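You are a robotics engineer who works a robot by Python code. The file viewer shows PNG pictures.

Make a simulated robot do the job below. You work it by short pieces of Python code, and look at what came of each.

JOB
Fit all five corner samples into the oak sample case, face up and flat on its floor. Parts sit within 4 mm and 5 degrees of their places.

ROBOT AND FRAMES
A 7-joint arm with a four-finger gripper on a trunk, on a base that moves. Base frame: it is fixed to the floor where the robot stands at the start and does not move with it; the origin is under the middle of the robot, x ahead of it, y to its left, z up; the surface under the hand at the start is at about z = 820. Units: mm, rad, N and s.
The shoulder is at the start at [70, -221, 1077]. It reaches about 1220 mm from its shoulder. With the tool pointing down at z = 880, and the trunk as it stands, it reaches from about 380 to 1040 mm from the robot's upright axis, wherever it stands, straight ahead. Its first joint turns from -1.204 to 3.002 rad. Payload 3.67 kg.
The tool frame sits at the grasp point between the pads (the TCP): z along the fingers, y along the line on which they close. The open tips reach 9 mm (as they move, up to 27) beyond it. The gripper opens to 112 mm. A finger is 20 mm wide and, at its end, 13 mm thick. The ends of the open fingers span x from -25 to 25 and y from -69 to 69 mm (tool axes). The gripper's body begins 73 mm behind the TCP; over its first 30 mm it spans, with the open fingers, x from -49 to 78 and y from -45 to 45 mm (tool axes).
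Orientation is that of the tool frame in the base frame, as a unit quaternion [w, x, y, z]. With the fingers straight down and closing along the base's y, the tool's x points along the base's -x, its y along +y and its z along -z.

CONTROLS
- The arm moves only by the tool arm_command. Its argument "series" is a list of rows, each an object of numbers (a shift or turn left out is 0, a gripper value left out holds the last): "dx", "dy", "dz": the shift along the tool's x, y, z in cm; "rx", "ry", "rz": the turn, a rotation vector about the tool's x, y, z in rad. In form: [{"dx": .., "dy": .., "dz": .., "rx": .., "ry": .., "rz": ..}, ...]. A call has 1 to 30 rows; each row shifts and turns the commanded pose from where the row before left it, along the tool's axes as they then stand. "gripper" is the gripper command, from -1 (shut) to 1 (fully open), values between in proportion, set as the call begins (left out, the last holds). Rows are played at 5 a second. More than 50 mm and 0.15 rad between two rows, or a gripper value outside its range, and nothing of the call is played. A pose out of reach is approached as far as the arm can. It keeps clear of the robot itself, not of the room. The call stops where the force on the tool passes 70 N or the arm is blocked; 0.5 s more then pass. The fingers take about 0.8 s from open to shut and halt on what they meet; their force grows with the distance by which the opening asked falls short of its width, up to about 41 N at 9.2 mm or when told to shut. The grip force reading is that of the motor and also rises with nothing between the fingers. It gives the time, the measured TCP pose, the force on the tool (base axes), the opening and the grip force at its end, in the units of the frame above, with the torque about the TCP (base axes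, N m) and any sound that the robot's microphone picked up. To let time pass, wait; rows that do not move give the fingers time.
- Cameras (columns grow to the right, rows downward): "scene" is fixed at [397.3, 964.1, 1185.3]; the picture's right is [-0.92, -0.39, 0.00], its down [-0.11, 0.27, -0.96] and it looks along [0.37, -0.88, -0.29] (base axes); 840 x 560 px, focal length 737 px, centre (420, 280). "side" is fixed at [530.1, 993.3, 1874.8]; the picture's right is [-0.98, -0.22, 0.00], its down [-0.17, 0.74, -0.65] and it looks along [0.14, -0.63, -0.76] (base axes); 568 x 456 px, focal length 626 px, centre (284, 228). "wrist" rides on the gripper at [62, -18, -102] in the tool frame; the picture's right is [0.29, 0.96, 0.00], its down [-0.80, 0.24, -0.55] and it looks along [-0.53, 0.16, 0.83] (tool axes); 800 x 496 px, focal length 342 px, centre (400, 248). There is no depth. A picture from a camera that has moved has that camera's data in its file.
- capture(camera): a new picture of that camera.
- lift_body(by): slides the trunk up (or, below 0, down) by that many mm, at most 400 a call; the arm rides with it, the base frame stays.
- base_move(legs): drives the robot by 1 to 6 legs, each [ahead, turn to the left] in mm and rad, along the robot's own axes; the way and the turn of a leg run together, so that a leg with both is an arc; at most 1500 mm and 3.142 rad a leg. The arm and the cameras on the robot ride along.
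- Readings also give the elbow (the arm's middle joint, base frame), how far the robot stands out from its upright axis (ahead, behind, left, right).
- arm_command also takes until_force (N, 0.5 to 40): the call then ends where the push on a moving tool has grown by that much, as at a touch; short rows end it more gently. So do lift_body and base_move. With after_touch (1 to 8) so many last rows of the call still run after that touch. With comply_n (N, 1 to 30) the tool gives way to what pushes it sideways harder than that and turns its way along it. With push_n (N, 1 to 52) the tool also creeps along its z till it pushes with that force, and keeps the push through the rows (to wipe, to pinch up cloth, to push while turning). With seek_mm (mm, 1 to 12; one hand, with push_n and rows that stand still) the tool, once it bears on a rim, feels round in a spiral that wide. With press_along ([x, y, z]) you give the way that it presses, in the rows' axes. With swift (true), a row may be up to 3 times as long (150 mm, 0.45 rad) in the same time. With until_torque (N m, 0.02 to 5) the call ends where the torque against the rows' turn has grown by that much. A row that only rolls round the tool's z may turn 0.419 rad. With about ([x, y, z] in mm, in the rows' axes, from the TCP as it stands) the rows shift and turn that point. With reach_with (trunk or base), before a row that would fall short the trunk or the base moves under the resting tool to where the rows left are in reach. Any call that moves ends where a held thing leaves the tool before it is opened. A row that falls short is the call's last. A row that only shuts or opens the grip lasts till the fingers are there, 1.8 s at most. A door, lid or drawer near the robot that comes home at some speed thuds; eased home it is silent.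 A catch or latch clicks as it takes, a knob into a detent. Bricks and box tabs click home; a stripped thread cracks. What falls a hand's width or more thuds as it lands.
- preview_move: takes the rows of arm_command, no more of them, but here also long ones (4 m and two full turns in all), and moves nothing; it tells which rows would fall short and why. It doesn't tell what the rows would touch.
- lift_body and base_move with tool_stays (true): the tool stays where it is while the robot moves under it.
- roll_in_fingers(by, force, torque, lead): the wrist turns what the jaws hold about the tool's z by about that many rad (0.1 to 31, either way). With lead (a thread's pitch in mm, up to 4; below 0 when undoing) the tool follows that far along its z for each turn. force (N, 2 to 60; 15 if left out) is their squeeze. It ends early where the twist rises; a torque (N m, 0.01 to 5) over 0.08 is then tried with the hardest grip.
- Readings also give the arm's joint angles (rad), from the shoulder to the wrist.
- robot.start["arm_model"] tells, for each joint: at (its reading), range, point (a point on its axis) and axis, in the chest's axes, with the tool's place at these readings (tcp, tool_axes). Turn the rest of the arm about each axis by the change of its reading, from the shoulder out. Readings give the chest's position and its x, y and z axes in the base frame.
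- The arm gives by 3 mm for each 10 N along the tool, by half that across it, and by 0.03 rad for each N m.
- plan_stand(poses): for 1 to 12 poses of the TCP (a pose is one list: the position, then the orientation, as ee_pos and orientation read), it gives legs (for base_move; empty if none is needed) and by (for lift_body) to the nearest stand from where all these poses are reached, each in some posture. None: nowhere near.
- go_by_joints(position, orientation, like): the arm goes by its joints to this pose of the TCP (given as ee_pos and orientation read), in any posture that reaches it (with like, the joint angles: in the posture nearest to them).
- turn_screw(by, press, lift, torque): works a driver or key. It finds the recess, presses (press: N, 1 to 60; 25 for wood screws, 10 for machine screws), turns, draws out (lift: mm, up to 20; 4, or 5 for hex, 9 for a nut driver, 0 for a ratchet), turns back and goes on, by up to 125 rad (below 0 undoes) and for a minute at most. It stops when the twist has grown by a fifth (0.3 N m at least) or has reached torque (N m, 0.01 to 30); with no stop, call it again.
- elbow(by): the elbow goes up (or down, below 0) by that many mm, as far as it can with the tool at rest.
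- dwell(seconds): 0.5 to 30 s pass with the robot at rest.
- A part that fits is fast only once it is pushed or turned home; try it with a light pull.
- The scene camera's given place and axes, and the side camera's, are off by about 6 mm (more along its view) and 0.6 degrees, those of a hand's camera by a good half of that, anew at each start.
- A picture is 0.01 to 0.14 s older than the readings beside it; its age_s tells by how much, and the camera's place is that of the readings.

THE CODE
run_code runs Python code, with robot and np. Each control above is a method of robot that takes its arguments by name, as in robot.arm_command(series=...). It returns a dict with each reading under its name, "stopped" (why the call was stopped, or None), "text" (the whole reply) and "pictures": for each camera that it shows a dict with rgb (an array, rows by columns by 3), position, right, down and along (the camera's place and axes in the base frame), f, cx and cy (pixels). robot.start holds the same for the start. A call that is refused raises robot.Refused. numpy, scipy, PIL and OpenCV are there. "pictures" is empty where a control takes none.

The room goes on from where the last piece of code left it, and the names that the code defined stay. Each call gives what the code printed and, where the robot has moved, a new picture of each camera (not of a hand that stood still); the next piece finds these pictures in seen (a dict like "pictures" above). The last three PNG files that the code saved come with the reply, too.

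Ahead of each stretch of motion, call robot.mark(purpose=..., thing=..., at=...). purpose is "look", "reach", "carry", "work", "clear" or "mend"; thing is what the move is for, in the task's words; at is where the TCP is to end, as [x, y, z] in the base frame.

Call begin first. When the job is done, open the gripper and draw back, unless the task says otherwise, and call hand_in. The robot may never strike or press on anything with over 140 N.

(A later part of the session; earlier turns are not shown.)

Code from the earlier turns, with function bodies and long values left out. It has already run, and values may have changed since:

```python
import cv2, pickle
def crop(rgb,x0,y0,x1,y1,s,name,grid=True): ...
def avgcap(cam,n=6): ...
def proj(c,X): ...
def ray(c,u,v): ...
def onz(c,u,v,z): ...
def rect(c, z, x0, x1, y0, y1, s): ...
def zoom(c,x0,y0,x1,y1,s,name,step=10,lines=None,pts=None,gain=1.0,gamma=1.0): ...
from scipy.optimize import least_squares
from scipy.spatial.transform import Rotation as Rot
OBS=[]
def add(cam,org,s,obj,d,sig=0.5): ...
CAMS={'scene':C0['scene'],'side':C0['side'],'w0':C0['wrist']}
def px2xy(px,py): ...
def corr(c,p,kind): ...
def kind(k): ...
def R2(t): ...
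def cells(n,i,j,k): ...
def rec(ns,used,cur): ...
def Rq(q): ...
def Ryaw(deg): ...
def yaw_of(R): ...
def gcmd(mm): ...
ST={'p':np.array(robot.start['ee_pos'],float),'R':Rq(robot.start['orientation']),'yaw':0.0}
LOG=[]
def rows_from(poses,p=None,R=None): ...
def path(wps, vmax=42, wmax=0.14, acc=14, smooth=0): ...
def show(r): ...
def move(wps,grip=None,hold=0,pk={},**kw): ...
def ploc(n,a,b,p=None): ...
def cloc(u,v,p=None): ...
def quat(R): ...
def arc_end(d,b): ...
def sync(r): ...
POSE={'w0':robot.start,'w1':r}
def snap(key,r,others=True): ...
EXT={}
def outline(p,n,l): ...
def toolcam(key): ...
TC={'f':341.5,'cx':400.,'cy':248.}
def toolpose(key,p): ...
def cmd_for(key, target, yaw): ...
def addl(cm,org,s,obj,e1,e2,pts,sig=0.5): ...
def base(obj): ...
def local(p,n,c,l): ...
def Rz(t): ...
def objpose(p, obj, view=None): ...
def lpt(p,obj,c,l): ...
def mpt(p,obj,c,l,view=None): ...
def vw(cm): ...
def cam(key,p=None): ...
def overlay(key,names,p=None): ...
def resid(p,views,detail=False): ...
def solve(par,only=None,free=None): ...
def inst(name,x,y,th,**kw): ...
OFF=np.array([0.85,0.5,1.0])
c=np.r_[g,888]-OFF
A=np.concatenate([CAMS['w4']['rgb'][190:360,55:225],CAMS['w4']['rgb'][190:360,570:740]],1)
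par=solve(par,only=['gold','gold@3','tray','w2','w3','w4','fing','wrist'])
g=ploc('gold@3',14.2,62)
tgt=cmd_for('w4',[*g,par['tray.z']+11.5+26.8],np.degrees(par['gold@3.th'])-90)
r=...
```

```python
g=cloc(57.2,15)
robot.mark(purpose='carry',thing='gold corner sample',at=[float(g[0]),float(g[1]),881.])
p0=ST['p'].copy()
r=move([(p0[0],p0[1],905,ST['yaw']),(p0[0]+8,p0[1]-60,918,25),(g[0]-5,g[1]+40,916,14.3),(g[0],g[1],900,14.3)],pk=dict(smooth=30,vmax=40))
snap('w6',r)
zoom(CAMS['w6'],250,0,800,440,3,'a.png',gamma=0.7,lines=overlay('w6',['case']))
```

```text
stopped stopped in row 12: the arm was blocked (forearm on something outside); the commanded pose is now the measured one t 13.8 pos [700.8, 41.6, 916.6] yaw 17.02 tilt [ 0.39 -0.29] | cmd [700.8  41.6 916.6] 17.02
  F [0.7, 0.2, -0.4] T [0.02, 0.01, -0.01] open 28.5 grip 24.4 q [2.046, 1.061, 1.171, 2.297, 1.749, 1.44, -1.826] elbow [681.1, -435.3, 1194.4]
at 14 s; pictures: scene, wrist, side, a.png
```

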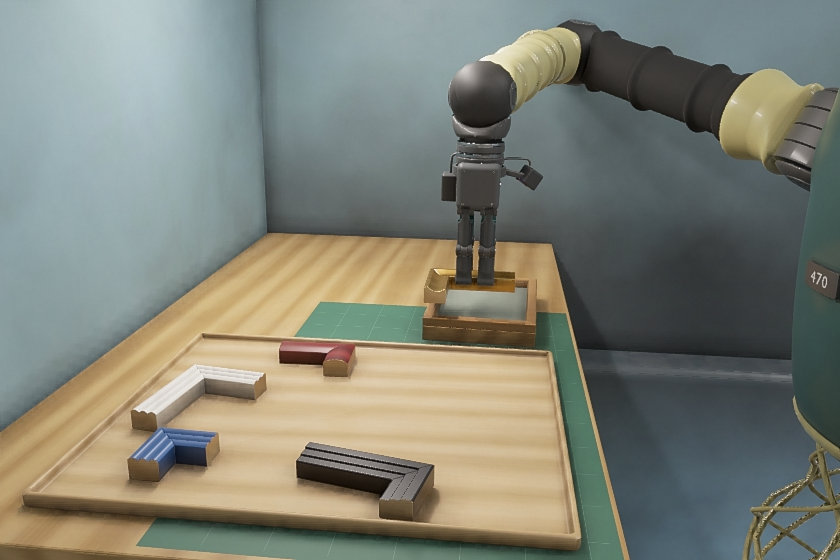

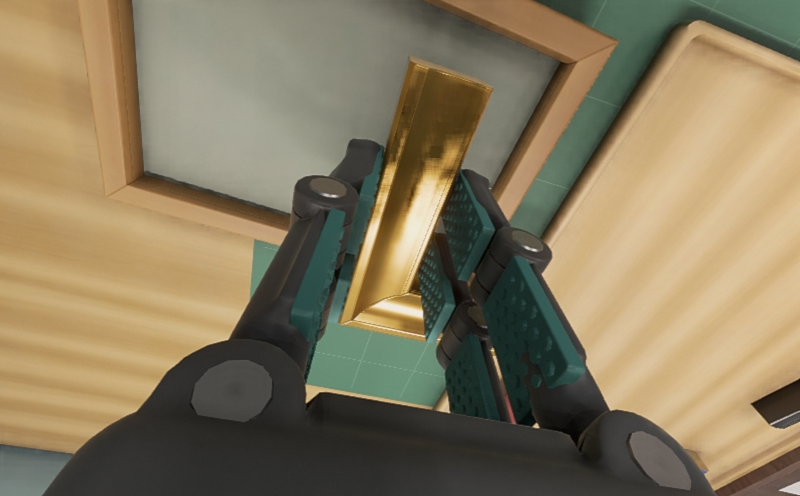

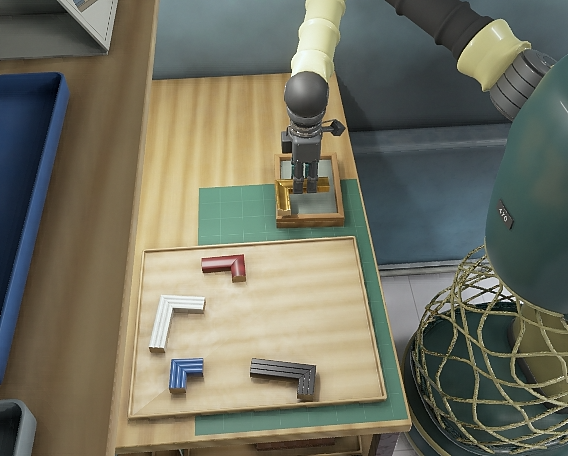

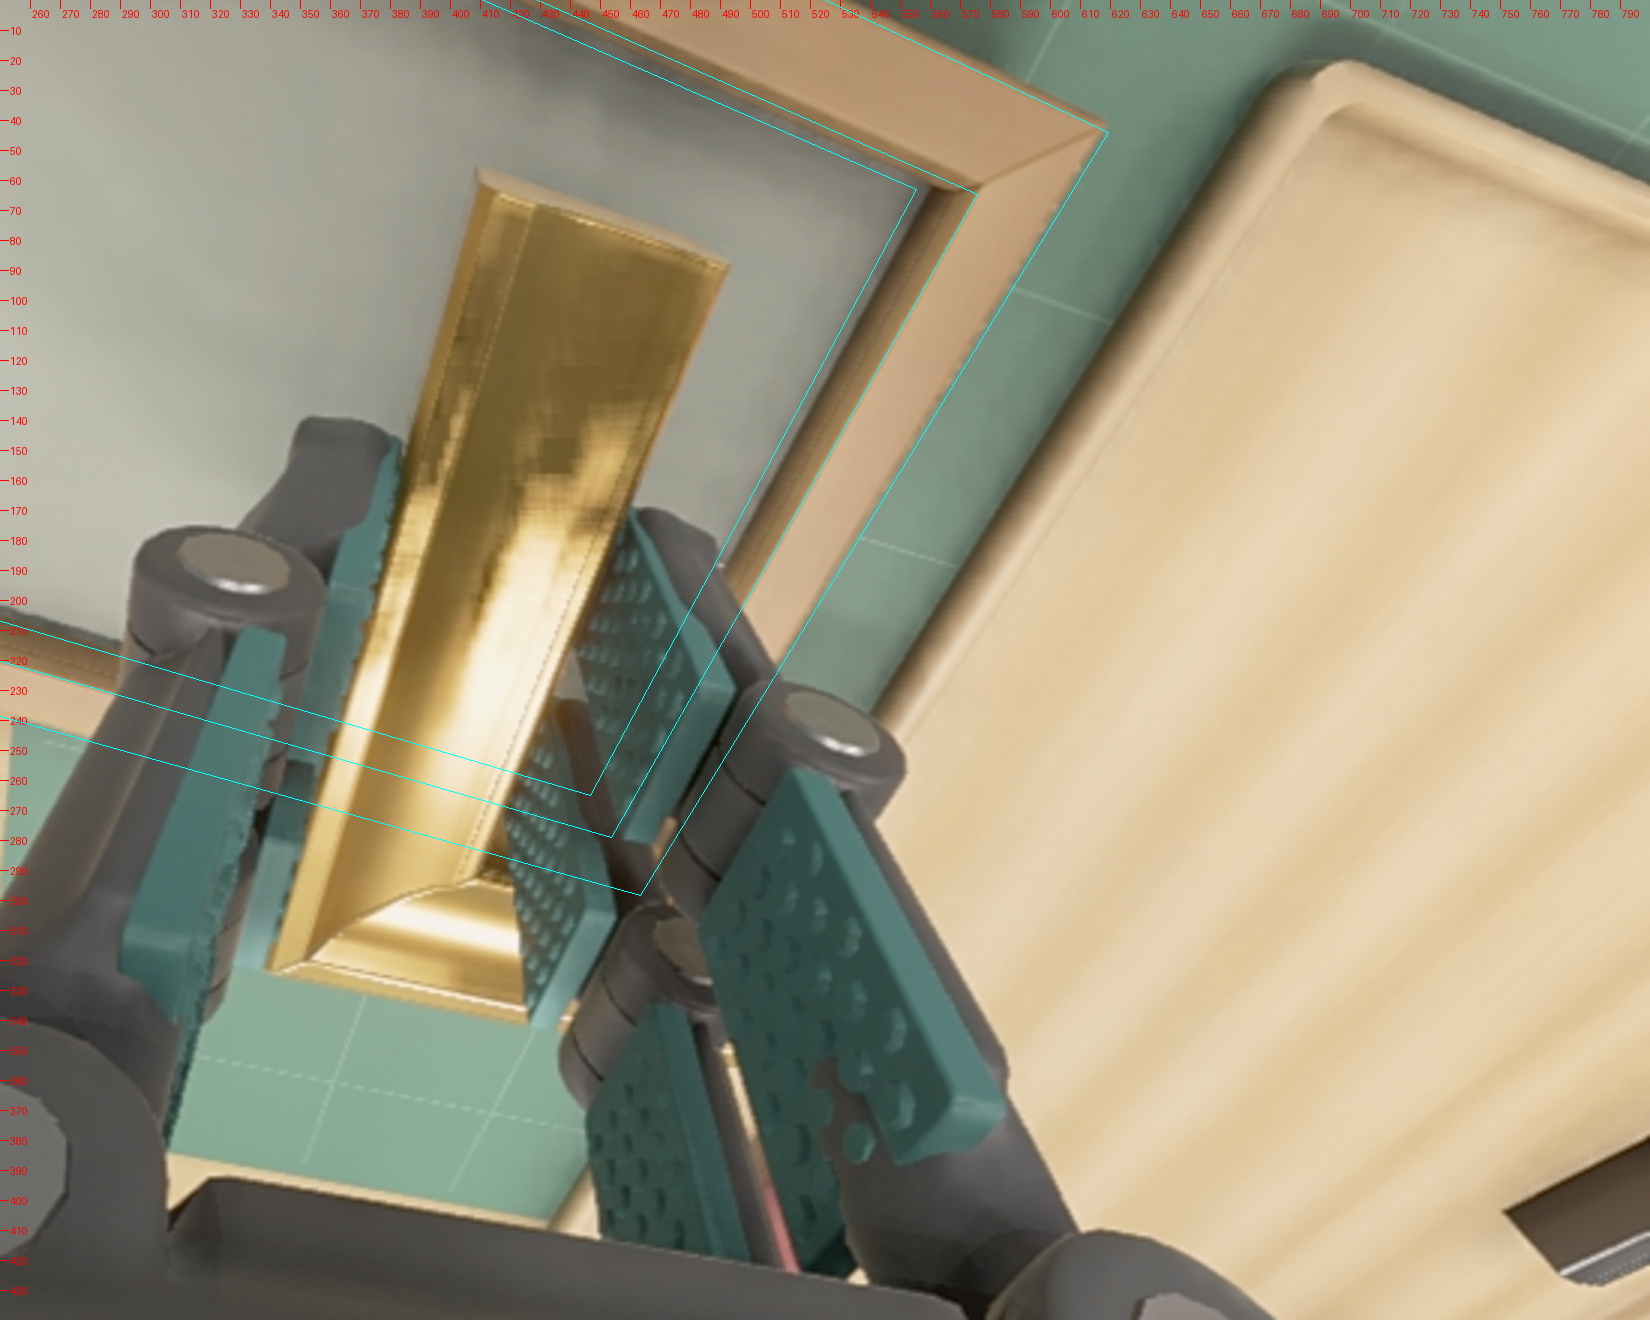

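```python
print(LOG[-1]['text'])
AM=robot.start['arm_model']
def fk(q,r):
    Rc=np.array(r['chest axes']).T;pc=np.array(r['chest position'])
    R=np.eye(3);t=np.zeros(3);pts=[]
    for i in range(7):
        pt=np.array(AM['point'][i]);pts.append(R@pt+t)
        Ri=Rot.from_rotvec(np.array(AM['axis'][i])/np.linalg.norm(AM['axis'][i])*(q[i]-AM['at'][i])).as_matrix()
        t=t+R@(pt-Ri@pt);R=R@Ri
    return pc+Rc@(R@np.array(AM['tcp'])+t),Rc@R@np.array(AM['tool_axes']).T,[pc+Rc@p for p in pts]
rl=LOG[-1];p_,R_,pts=fk(rl['joint angles'],rl);print(p_.round(1),np.round(pts))
def wall(p): return -0.312*p[0]+0.95*p[1]+687
def ik(pos,yaw,ez,q0):
    def f(q):
        p,R,pts=fk(q,rl);return np.r_[p-pos,300*Rot.from_matrix(R@Ryaw(yaw).T).as_rotvec(),pts[3][2]-ez]
    s=least_squares(f,q0);return s.x,fk(s.x,rl)[2],s.cost
for pos,yaw in [((700,41,916),17),((719,-72,882),14),((688,0,890),-76),((868,361,864),9),((841,512,864),-165)]:
    q=np.array(rl['joint angles']);q[6]-=np.radians(yaw-17)
    for ez in(1200,1300,1380,1450):
        q,pts,c=ik(np.array(pos),yaw,ez,q);print(pos,ez,q.round(2),'elbow',pts[3].round(),'wall',round(wall(pts[3])),'n',round(pts[3][0]*.956+pts[3][1]*.292),'cost %.1f'%c)
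```

```text
time: 13.8
ee_pos: [700.8, 41.6, 916.6]
orientation: [0.003, -0.148, 0.989, -0.003]
ft_force: [0.7, 0.2, -0.4]
torque: [0.02, 0.01, -0.01]
opening: 28.5
finger_force: 24.4
joint angles: [2.046, 1.061, 1.171, 2.297, 1.749, 1.44, -1.826]
elbow: [681.1, -435.3, 1194.4]
joints allow a turn about the tool's z of: [4.887, -1.047]
the forearm leant on something, up to 65 N
trunk travel left (down, up): [-527.0, 313.0]
robot x, y, heading: [107.4, 25.7, 0.434]
stands out: [600.0, 280.0, 300.0, 744.0]
chest position: [106.5, 24.5, 1079.1]
chest axes: [[0.9068, 0.4216, -0.0003], [-0.4216, 0.9068, 0.0], [0.0003, 0.0001, 1.0]]
stops so far: 1
stopped in row 12: the arm was blocked (forearm on something outside); the commanded pose is now the measured one
[698.9  43.  917.7] [[ 227.  -69. 1079.]
 [ 263. -147. 1079.]
 [ 382. -242. 1114.]
 [ 682. -434. 1196.]
 [ 711. -280. 1182.]
 [ 698.   43. 1139.]
 [ 698.   43. 1084.]]
(700, 41, 916) 1200 [ 2.07  1.06  1.14  2.29  1.76  1.43 -1.83] elbow [ 680. -436. 1200.] wall 61 n 522 cost 0.0
(700, 41, 916) 1300 [ 2.39  0.94  0.76  2.29  1.85  1.2  -1.89] elbow [ 655. -410. 1300.] wall 93 n 507 cost 0.0
(700, 41, 916) 1380 [ 2.56  0.78  0.52  2.29  1.96  1.01 -1.96] elbow [ 627. -368. 1380.] wall 142 n 492 cost 0.0
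(700, 41, 916) 1450 [ 2.67  0.61  0.34  2.29  2.11  0.82 -2.08] elbow [ 592. -309. 1450.] wall 209 n 476 cost 0.0
(719, -72, 882) 1200 [ 2.43  1.25  0.67  2.33  1.7   1.36 -2.  ] elbow [ 598. -528. 1200.] wall -1 n 417 cost 0.0
(719, -72, 882) 1300 [ 2.68  1.06  0.33  2.33  1.79  1.13 -2.04] elbow [ 586. -491. 1300.] wall 38 n 417 cost 0.0
(719, -72, 882) 1380 [ 2.76  0.87  0.16  2.33  1.9   0.93 -2.11] elbow [ 573. -438. 1380.] wall 92 n 420 cost 0.0
(719, -72, 882) 1450 [ 2.79  0.67  0.03  2.33  2.05  0.73 -2.22] elbow [ 558. -365. 1450.] wall 167 n 427 cost 0.0
(688, 0, 890) 1200 [ 2.16  1.14  0.98  2.36  1.71  1.37 -0.24] elbow [ 652. -472. 1200.] wall 35 n 486 cost 0.0
(688, 0, 890) 1300 [ 2.47  0.98  0.6   2.36  1.8   1.15 -0.29] elbow [ 634. -440. 1300.] wall 72 n 477 cost 0.0
(688, 0, 890) 1380 [ 2.62  0.82  0.39  2.36  1.9   0.95 -0.35] elbow [ 611. -392. 1380.] wall 124 n 470 cost 0.0
(688, 0, 890) 1450 [ 2.7   0.62  0.23  2.36  2.04  0.75 -0.46] elbow [ 583. -326. 1450.] wall 196 n 462 cost 0.0
(868, 361, 864) 1200 [ 1.85  0.39  1.16  1.48  1.86  1.31 -1.87] elbow [ 768.  -96. 1200.] wall 357 n 706 cost 0.0
(868, 361, 864) 1300 [ 2.07  0.25  0.79  1.48  2.19  1.06 -2.  ] elbow [ 724.  -45. 1300.] wall 418 n 679 cost 0.0
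(868, 361, 864) 1380 [ 2.25 -0.03  0.37  1.48  2.78  0.84 -2.35] elbow [ 636.   59. 1380.] wall 545 n 625 cost 0.0
(868, 361, 864) 1450 [ 2.36 -0.19  0.19  1.57  3.14  0.74 -2.6 ] elbow [ 567.  108. 1417.] wall 613 n 574 cost 950.8
(841, 512, 864) 1200 [1.84 0.08 1.11 1.16 2.   1.3  1.13] elbow [ 727.   59. 1200.] wall 516 n 712 cost 0.0
(841, 512, 864) 1300 [ 2.07 -0.13  0.6   1.16  2.6   1.04  0.89] elbow [ 648.  127. 1300.] wall 605 n 657 cost 0.0
(841, 512, 864) 1380 [ 2.24 -0.33  0.25  1.27  3.14  0.88  0.59] elbow [ 554.  185. 1356.] wall 690 n 584 cost 627.5
(841, 512, 864) 1450 [ 2.32 -0.31  0.28  1.39  3.14  0.79  0.59] elbow [ 539.  168. 1390.] wall 678 n 565 cost 3544.0
at 14 s; pictures: none, as the robot has not moved
```

```python
robot.mark(purpose='mend',thing='gold corner sample',at=[700.8,41.6,916.6])
r=robot.elbow(by=270); print(r['text']); show(r); print('wall',wall(r['elbow']))
snap('w7',r)
```

```text
time: 14.5
ee_pos: [700.7, 42.0, 917.1]
orientation: [0.004, -0.147, 0.989, 0.0]
ft_force: [0.5, -0.4, 0.0]
torque: [0.0, 0.01, -0.02]
opening: 28.5
finger_force: 24.3
joint angles: [2.049, 1.059, 1.169, 2.297, 1.749, 1.438, -1.824]
elbow: [684.4, -435.0, 1195.4]
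out of reach, approached as far as the arm can: row 1
the forearm leant on something, up to 25 N
trunk travel left (down, up): [-526.0, 314.0]
robot x, y, heading: [107.5, 25.7, 0.436]
stands out: [600.0, 280.0, 300.0, 744.0]
chest position: [106.6, 24.0, 1079.1]
chest axes: [[0.9066, 0.4219, -0.0002], [-0.4219, 0.9066, 0.0005], [0.0004, -0.0004, 1.0]]
stops so far: 2
stopped: the arm was blocked; the commanded pose is now the measured one
stopped the arm was blocked; the commanded pose is now the measured one t 14.5 pos [700.7, 42.0, 917.1] yaw 16.91 tilt [0.45 0.07] | cmd [700.8  41.6 916.6] 17.02
  F [0.5, -0.4, 0.0] T [0.0, 0.01, -0.02] open 28.5 grip 24.3 q [2.049, 1.059, 1.169, 2.297, 1.749, 1.438, -1.824] elbow [684.4, -435.0, 1195.4]
wall 60.21720000000005
at 15 s; pictures: scene, wrist, side
```

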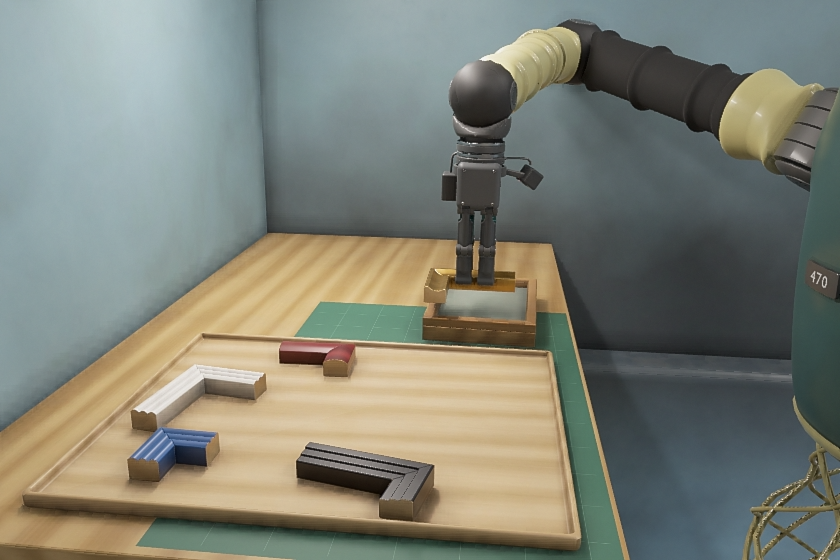

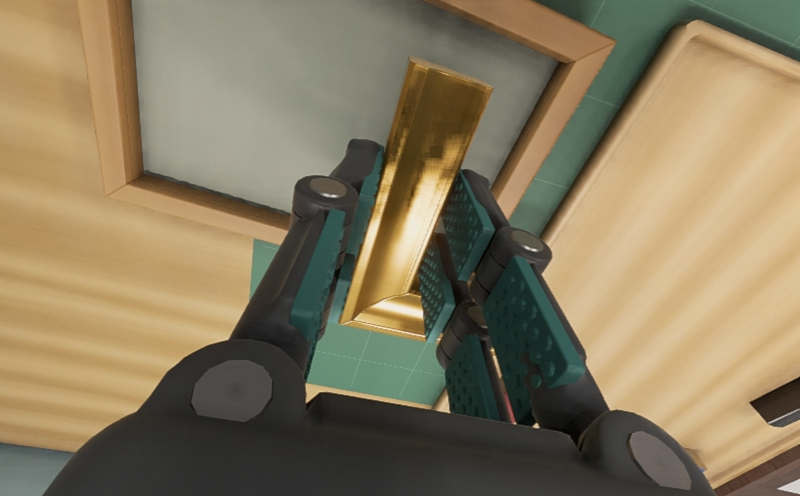

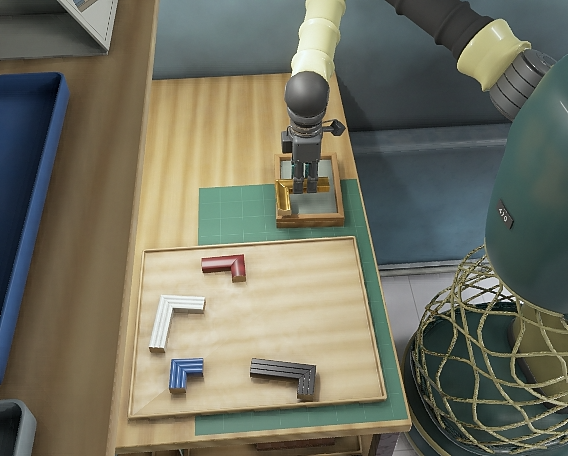

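```python
for k in['w6','w7']:
    c=CAMS[k];print(k,c['position'],c['right'],c['down'],c['along'],POSE[k]['ee_pos'],POSE[k]['orientation'])
sync(r)
robot.mark(purpose='mend',thing='gold corner sample',at=[693.,92.,917.])
r=move([(693,92,917,15)],pk=dict(vmax=25)); print('wall',wall(r['elbow']),'leant' in r['text'])
if not r['stopped'] and wall(r['elbow'])>80:
    r=robot.elbow(by=280); print(r['text']); show(r); print('wall',wall(r['elbow']))
snap('w8',r)
```

```text
w6 [ 648.7    7.3 1019.7] [-0.5556  0.8315 -0.0056] [0.6885 0.4638 0.5575] [ 0.4662  0.3059 -0.8301] [700.8, 41.6, 916.6] [0.003, -0.148, 0.989, -0.003]
w7 [ 648.5    7.5 1020. ] [-0.5559  0.8313 -0.0052] [0.6876 0.4633 0.559 ] [ 0.4671  0.3072 -0.8291] [700.7, 42.0, 917.1] [0.004, -0.147, 0.989, 0.0]
stopped None t 15.8 pos [691.9, 92.1, 920.5] yaw 15.17 tilt [-0.24  0.08] | cmd [693.  92. 917.] 15.0
  F [0.1, 0.3, 0.3] T [-0.01, 0.01, 0.0] open 28.5 grip 24.4 q [2.033, 0.939, 1.182, 2.255, 1.78, 1.398, -1.726] elbow [711.6, -382.6, 1216.2]
wall 101.51080000000002 False
time: 18.6
ee_pos: [692.5, 93.1, 918.2]
orientation: [-0.001, -0.133, 0.991, 0.0]
ft_force: [-0.6, -0.8, 0.2]
torque: [-0.01, 0.03, -0.02]
opening: 28.5
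finger_force: 25.1
joint angles: [2.663, 0.387, 0.33, 2.257, 2.323, 0.688, -2.14]
elbow: [571.9, -209.0, 1494.7]
trunk travel left (down, up): [-526.0, 314.0]
robot x, y, heading: [107.5, 25.7, 0.436]
stands out: [631.0, 280.0, 300.0, 493.0]
chest position: [109.6, 23.4, 1078.7]
chest axes: [[0.9066, 0.4221, -0.0003], [-0.4221, 0.9066, 0.0008], [0.0006, -0.0006, 1.0]]
stops so far: 2
stopped None t 18.6 pos [692.5, 93.1, 918.2] yaw 15.29 tilt [-0.11 -0.02] | cmd [693.  92. 917.] 15.0
  F [-0.6, -0.8, 0.2] T [-0.01, 0.03, -0.02] open 28.5 grip 25.1 q [2.663, 0.387, 0.33, 2.257, 2.323, 0.688, -2.14] elbow [571.9, -209.0, 1494.7]
wall 310.0172
at 19 s; pictures: scene, wrist, side
```

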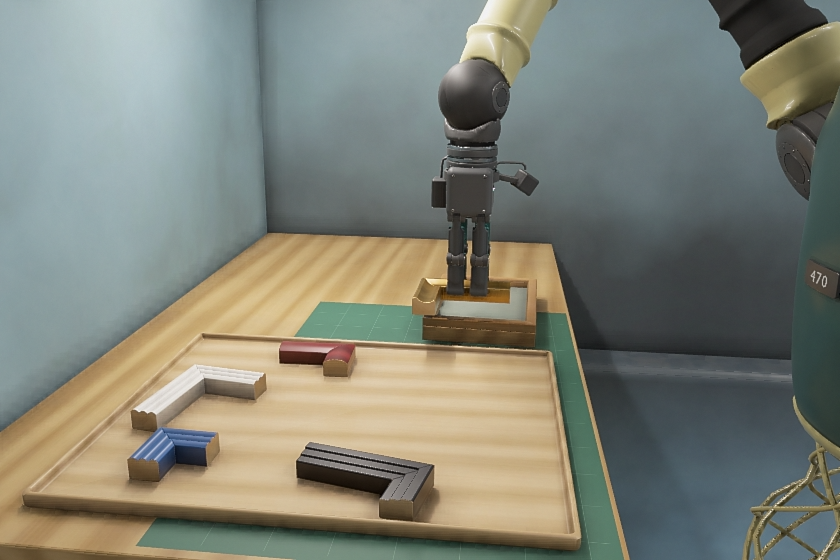

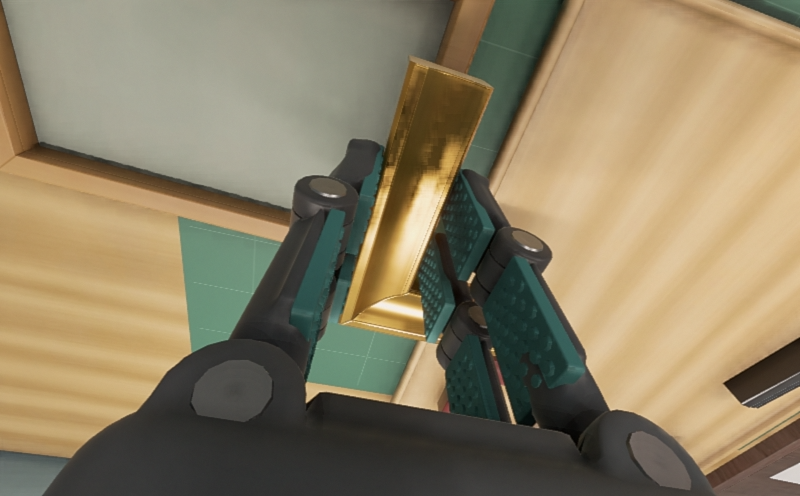

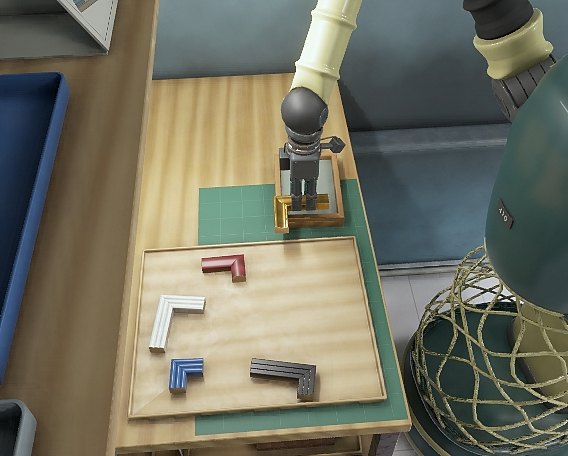

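```python
def gray(c): g=c['rgb'].astype(np.float32).mean(2); return g/g.mean()*120
a,b=gray(CAMS['w6']),gray(CAMS['w7'])
pts=np.array([[617,42],[575,63],[145,172],[106,196],[695,22],[254,238],[752,403]],np.float32)
q,st,err=cv2.calcOpticalFlowPyrLK(np.clip(a,0,255).astype(np.uint8),np.clip(b,0,255).astype(np.uint8),pts,None,winSize=(25,25),maxLevel=1)
for p_,q_,z in zip(pts,q,[853,853,843,853,834,822,846]):
    X=onz(CAMS['w6'],*p_,z+5);print(p_,(q_-p_).round(2),(proj(CAMS['w7'],X)-p_).round(2))
zoom(CAMS['w7'],70,0,310,260,5,'a.png',gamma=0.8,step=20)
zoom(CAMS['w7'],410,0,640,230,6,'b.png',gamma=0.8,step=20)
zoom(CAMS['w8'],0,0,310,260,5,'c.png',gamma=0.8,step=20)
```

```text
[617.  42.] [-1.54 -0.16] [-1.1  -0.61]
[575.  63.] [-1.46 -0.39] [-1.03 -0.64]
[145. 172.] [-0.3  -0.62] [-0.55 -0.79]
[106. 196.] [-0.14 -0.82] [-0.52 -0.81]
[695.  22.] [-1.5  -0.28] [-1.09 -0.59]
[254. 238.] [-0.44 -0.85] [-0.48 -0.78]
[752. 403.] [-1.6  -1.19] [-1.31 -1.09]
at 19 s; pictures: a.png, b.png, c.png
```

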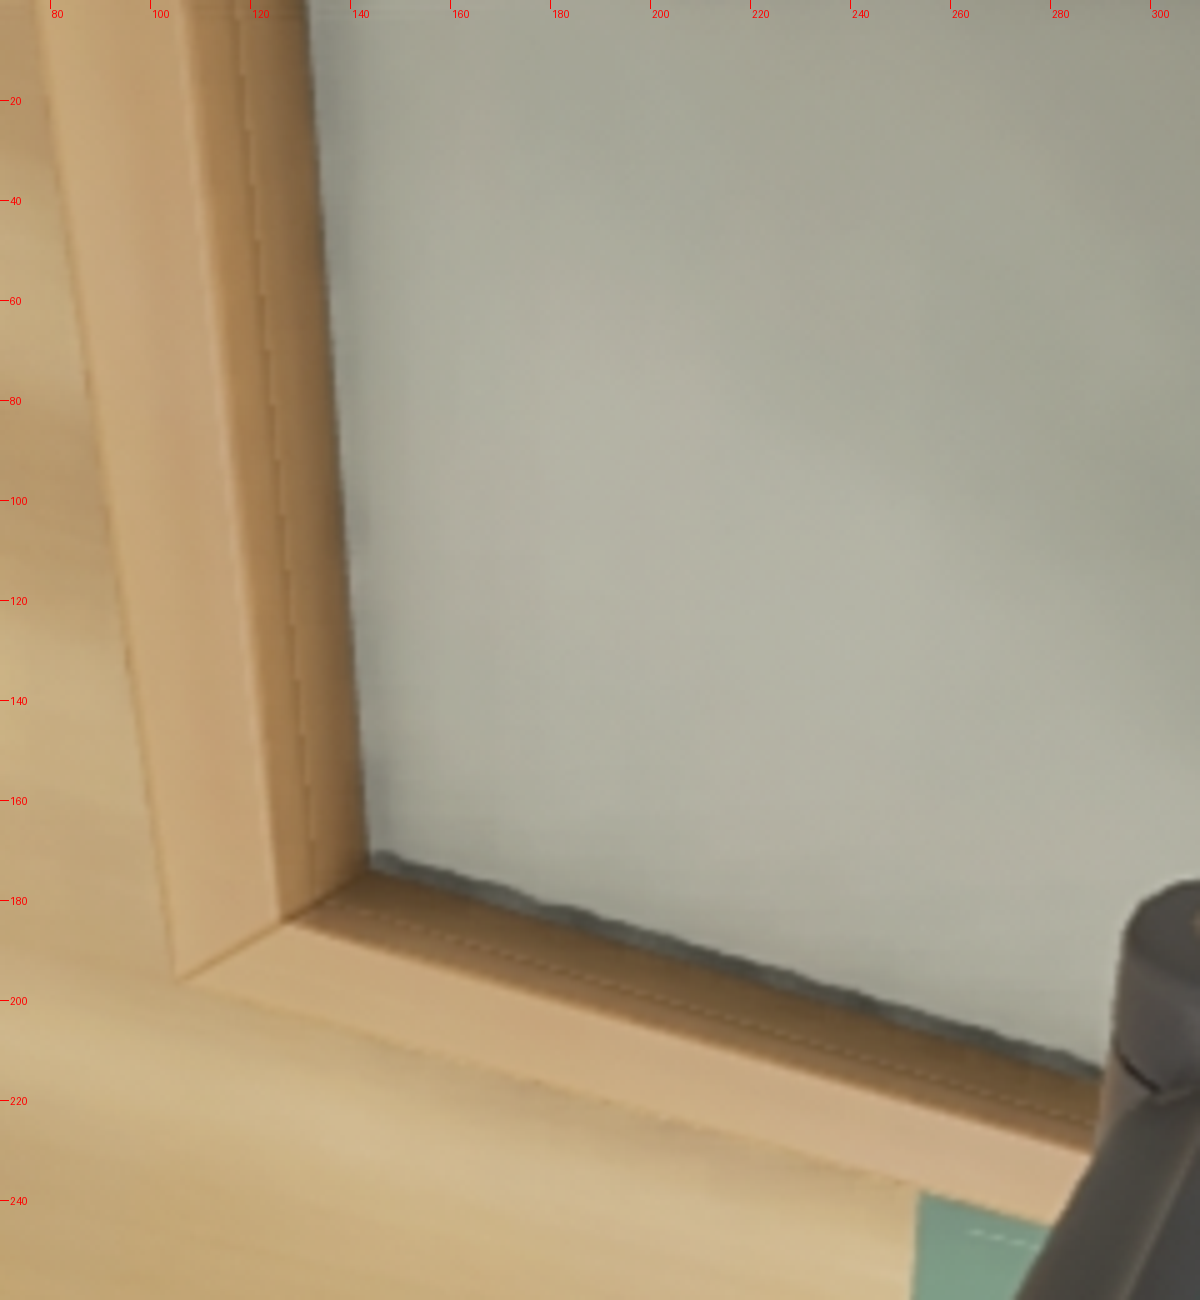

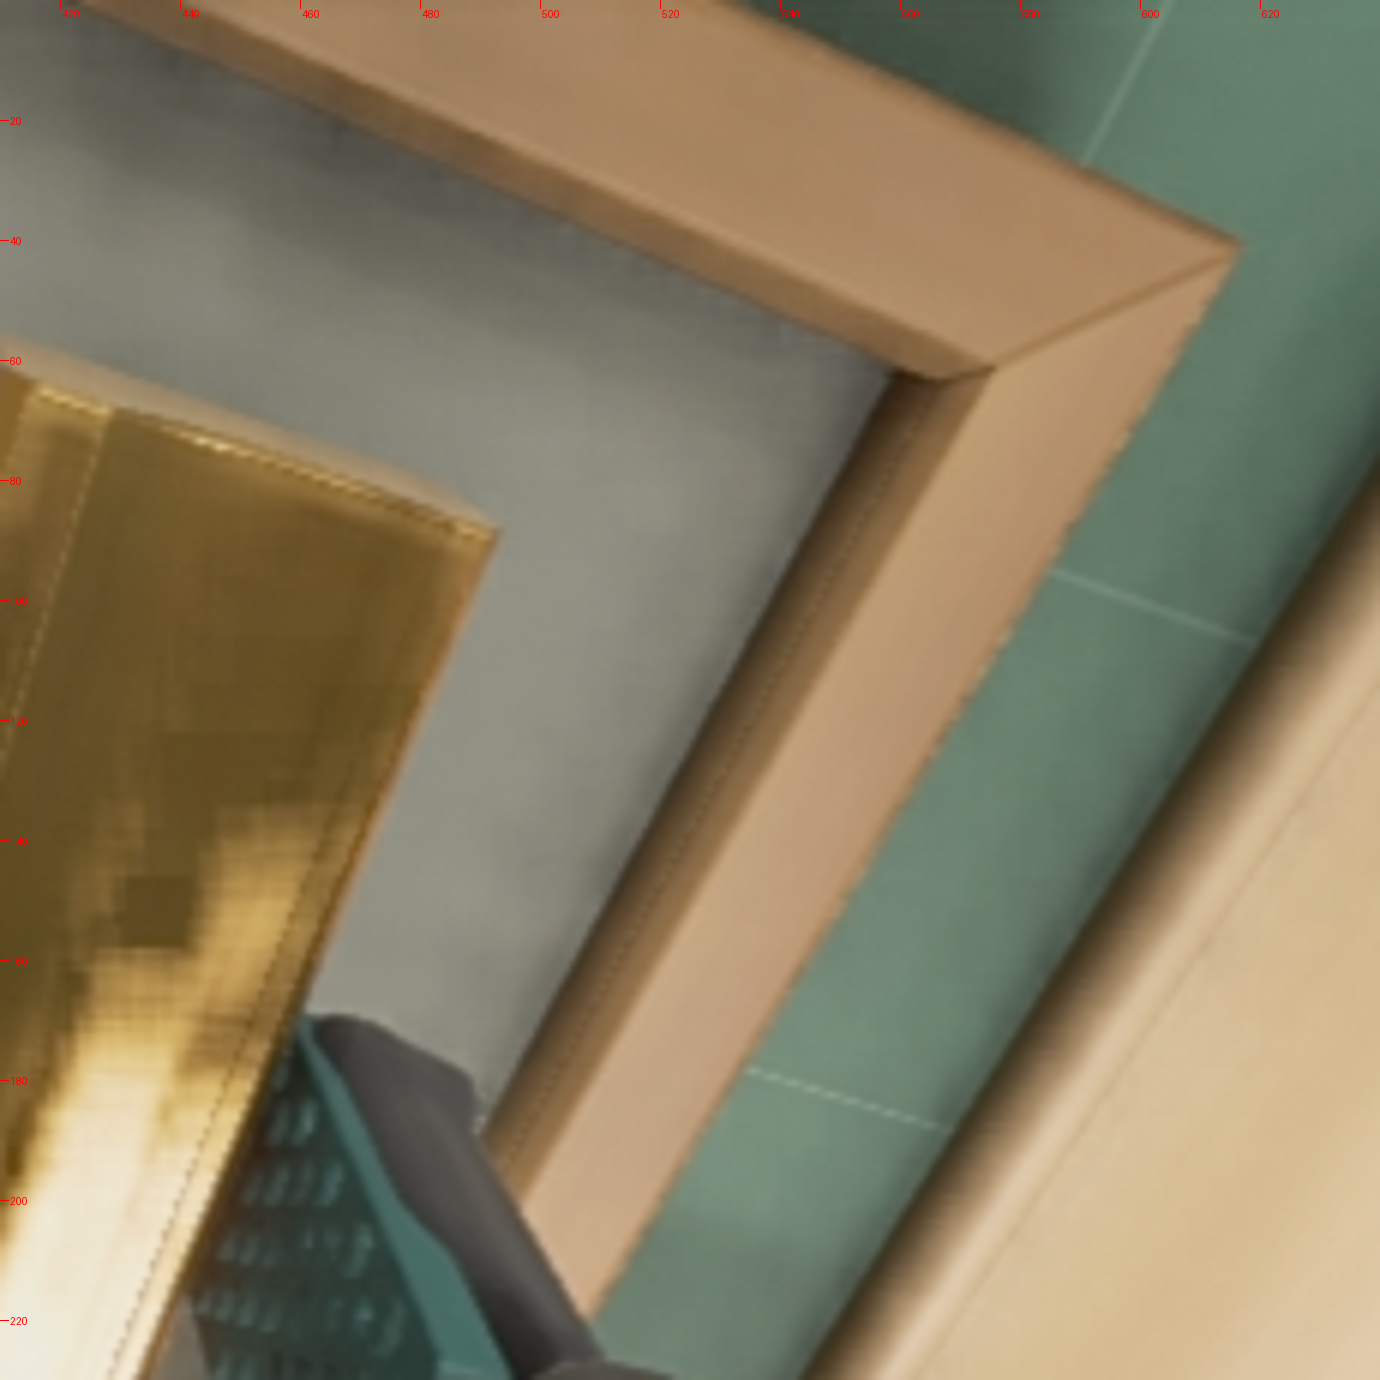

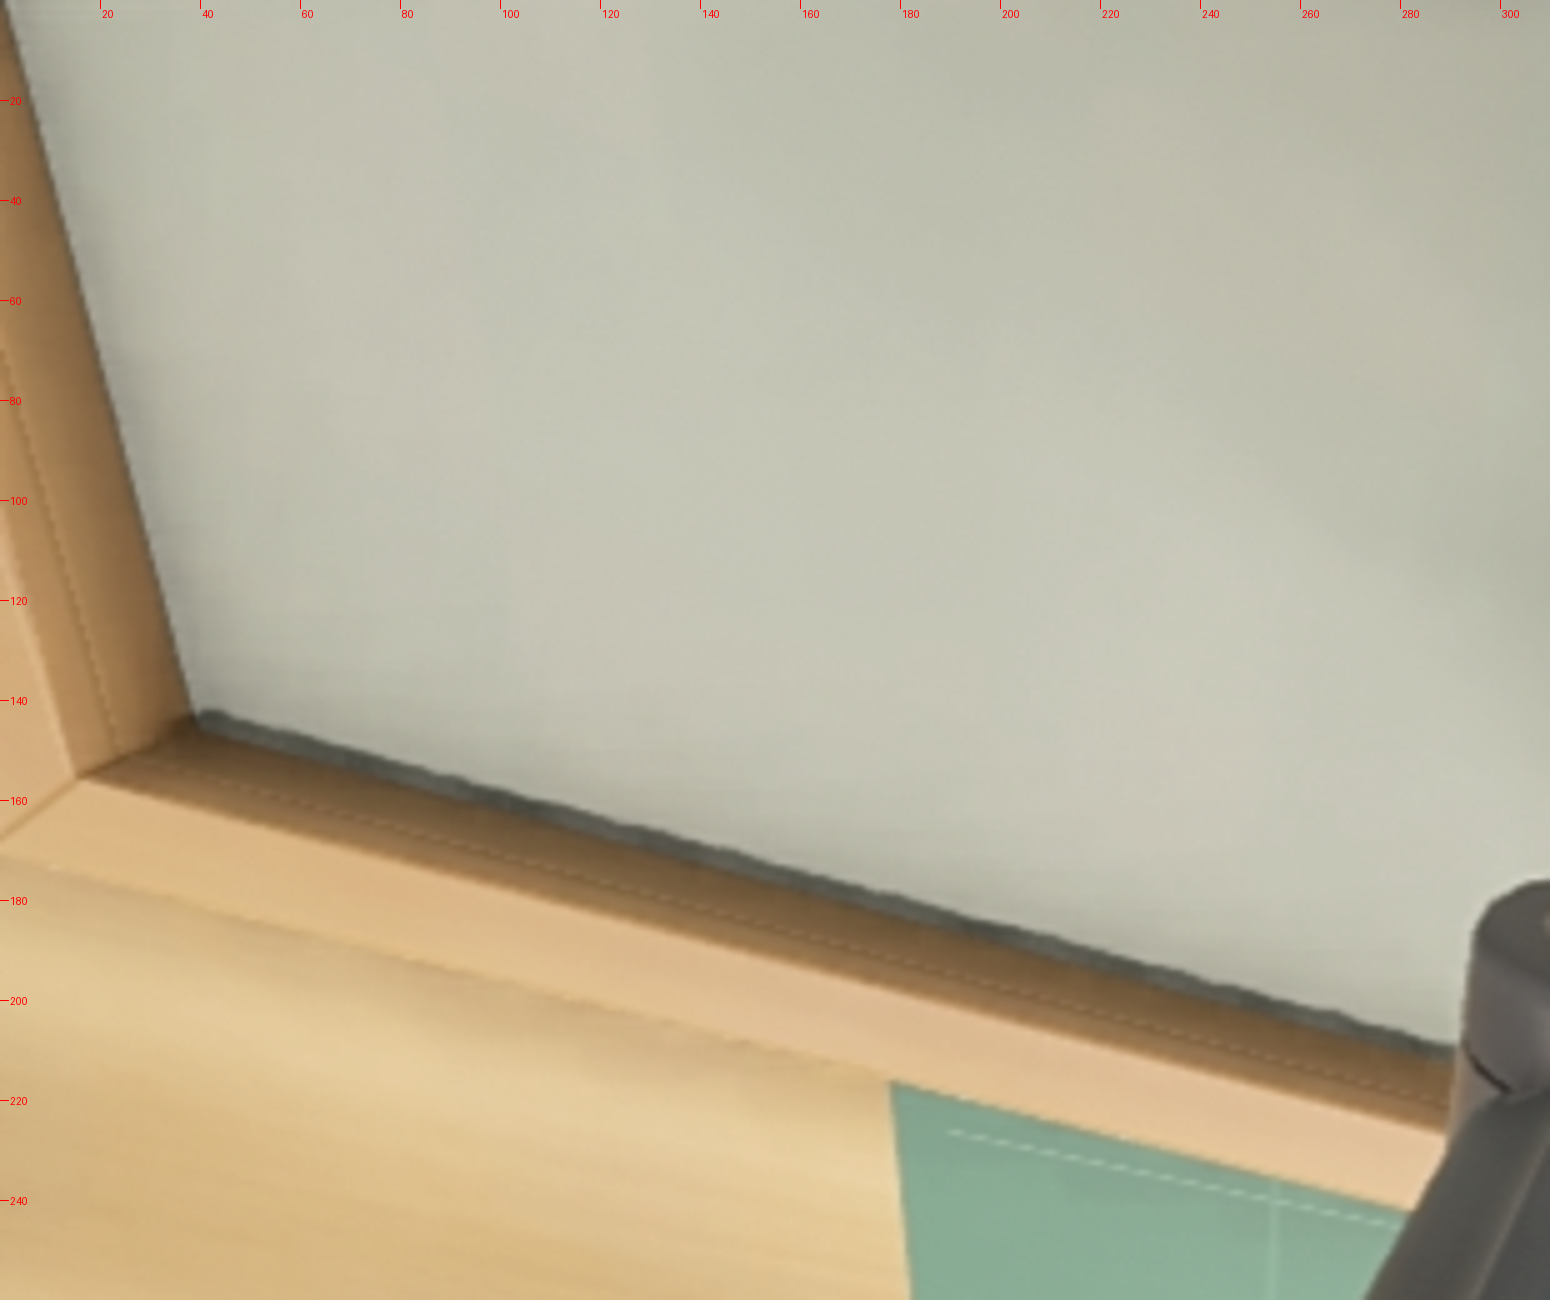

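```python
def lpt(p,obj,c,l):
    if base(obj)=='case':
        e={'ot':'o','ob':'o','it':'i','if':'f','ic':'f'}[l]
        z=p['case.'+{'ot':'zt','it':'zt','ob':'zb','if':'zf','ic':'zc'}[l]]
        return np.array([(1 if c[0]=='p' else -1)*p[f'case.{e}x'],(1 if c[1]=='p' else -1)*p[f'case.{e}y'],z])
    return local(p,base(obj),c,l)
par['case.zc']=850.;par['case.fy']=90.;par['case.zf']=841.5
OBS[:]=[o for o in OBS if not(o[1]=='case' and o[3]=='if')]
add('w7',(70,0),5,'case',dict(pm_ot=(177,981),pm_it=(282,922),pm_ic=(318,899),pm_if=(371,868)))
for l,P_ in dict(it=[(187,10),(232,480)],ic=[(237,20),(283,520)],ot=[(42,30),(110,520)]).items(): addl('w7',(70,0),5,'case','pm_'+l,'mm_'+l,P_,0.6)
addl('w7',(70,0),5,'case','pm_if','mm_if',[(308,10),(344,500)])
for l,P_ in {'it':[(1085,1152),(700,1041)],'if':[(1098,1079),(700,963)],'ot':[(930,1191),(1040,1221)]}.items(): addl('w7',(70,0),5,'case','pm_'+l,'pp_'+l,P_)
add('w7',(410,0),6,'case',dict(mp_ot=(1245,241),mp_it=(996,367),mp_ic=(938,381)))
for l,P_ in {'ic':[(85,8),(500,191)],'it':[(200,5),(600,186)],'ot':[(735,5),(1000,128)]}.items(): addl('w7',(410,0),6,'case','mp_'+l,'mm_'+l,P_,0.6)
for l,P_ in {'if':[(891,376),(482,1130)],'it':[(520,1200),(760,785)],'ot':[(594,1315),(900,815)]}.items(): addl('w7',(410,0),6,'case','mp_'+l,'pp_'+l,P_)
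add('w8',(0,0),5,'case',dict(pm_it=(78,777),pm_ic=(122,755),pm_if=(196,722)))
addl('w8',(0,0),5,'case','pm_if','mm_if',[(10,30),(100,368)])
for l,P_ in {'if':[(1455,1060),(800,884)],'it':[(1445,1134),(800,968)],'ot':[(900,1082),(1405,1211)]}.items(): addl('w8',(0,0),5,'case','pm_'+l,'pp_'+l,P_)
# poses from the camera data, through the mean mount
ks=[k for k in POSE]
for a in['position','right','down','along']: TC[a]=np.mean([toolcam(k)[a] for k in ks],0)
print(np.round([toolcam(k)['position'] for k in ks],1))
def orth(c):
    U,_,Vt=np.linalg.svd(np.stack([c['right'],c['down'],c['along']],1));return U@Vt
RTC=orth(TC);_TP={}
def rawpose(key):
    if key not in _TP:
        R=orth(CAMS[key])@RTC.T;_TP[key]=(CAMS[key]['position']-R@TC['position'],R)
    return _TP[key]
def toolpose(key,p):
    t,R=rawpose(key)
    if f'{key}.tx' in p:
        t=t+[p[f'{key}.t{k}'] for k in'xyz'];R=Rot.from_rotvec([p[f'{key}.r{k}'] for k in'xyz']).as_matrix()@R
    return t,R
for k in ks: t,R=rawpose(k);print(k,t.round(1),round(yaw_of(R),2),np.degrees(R[:2,2]).round(2))
zoom(CAMS['w8'],390,0,520,130,10,'a.png',gamma=0.8,step=20)
zoom(CAMS['w8'],320,240,460,360,10,'b.png',gamma=0.8,step=20)
zoom(EXT['w8']['scene'],400,255,550,355,10,'c.png',gamma=0.7)
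```

```text
[[  58.2  -19.7 -105. ]
 [  60.7  -17.7 -104.2]
 [  60.7  -19.  -105. ]
 [  60.4  -19.9 -102.7]
 [  60.   -17.8 -103. ]
 [  60.3  -18.6 -104. ]
 [  59.3  -18.2 -103.3]
 [  59.2  -17.9 -103.4]
 [  59.9  -19.7 -103.8]]
w0 [ 473.3  195.2 1161.9] -0.08 [0.12 0.03]
w1 [ 453.   400.  1161.4] 24.94 [-0.01  0.  ]
w2 [706.5 332.3 926.6] 28.56 [0.07 0.12]
w3 [703.6 335.3 872.5] 29.08 [0.51 1.39]
w4 [672.1 329.3 887.3] 27.36 [0.18 0.15]
w5 [665.1 336.3 864.2] 26.79 [0.05 0.19]
w6 [701.1  42.5 916.2] 17.02 [ 0.38 -0.14]
w7 [701.1  42.8 916.6] 17.05 [ 0.45 -0.06]
w8 [692.4  92.  918. ] 15.24 [-0.27 -0.07]
at 19 s; pictures: a.png, b.png, c.png
```

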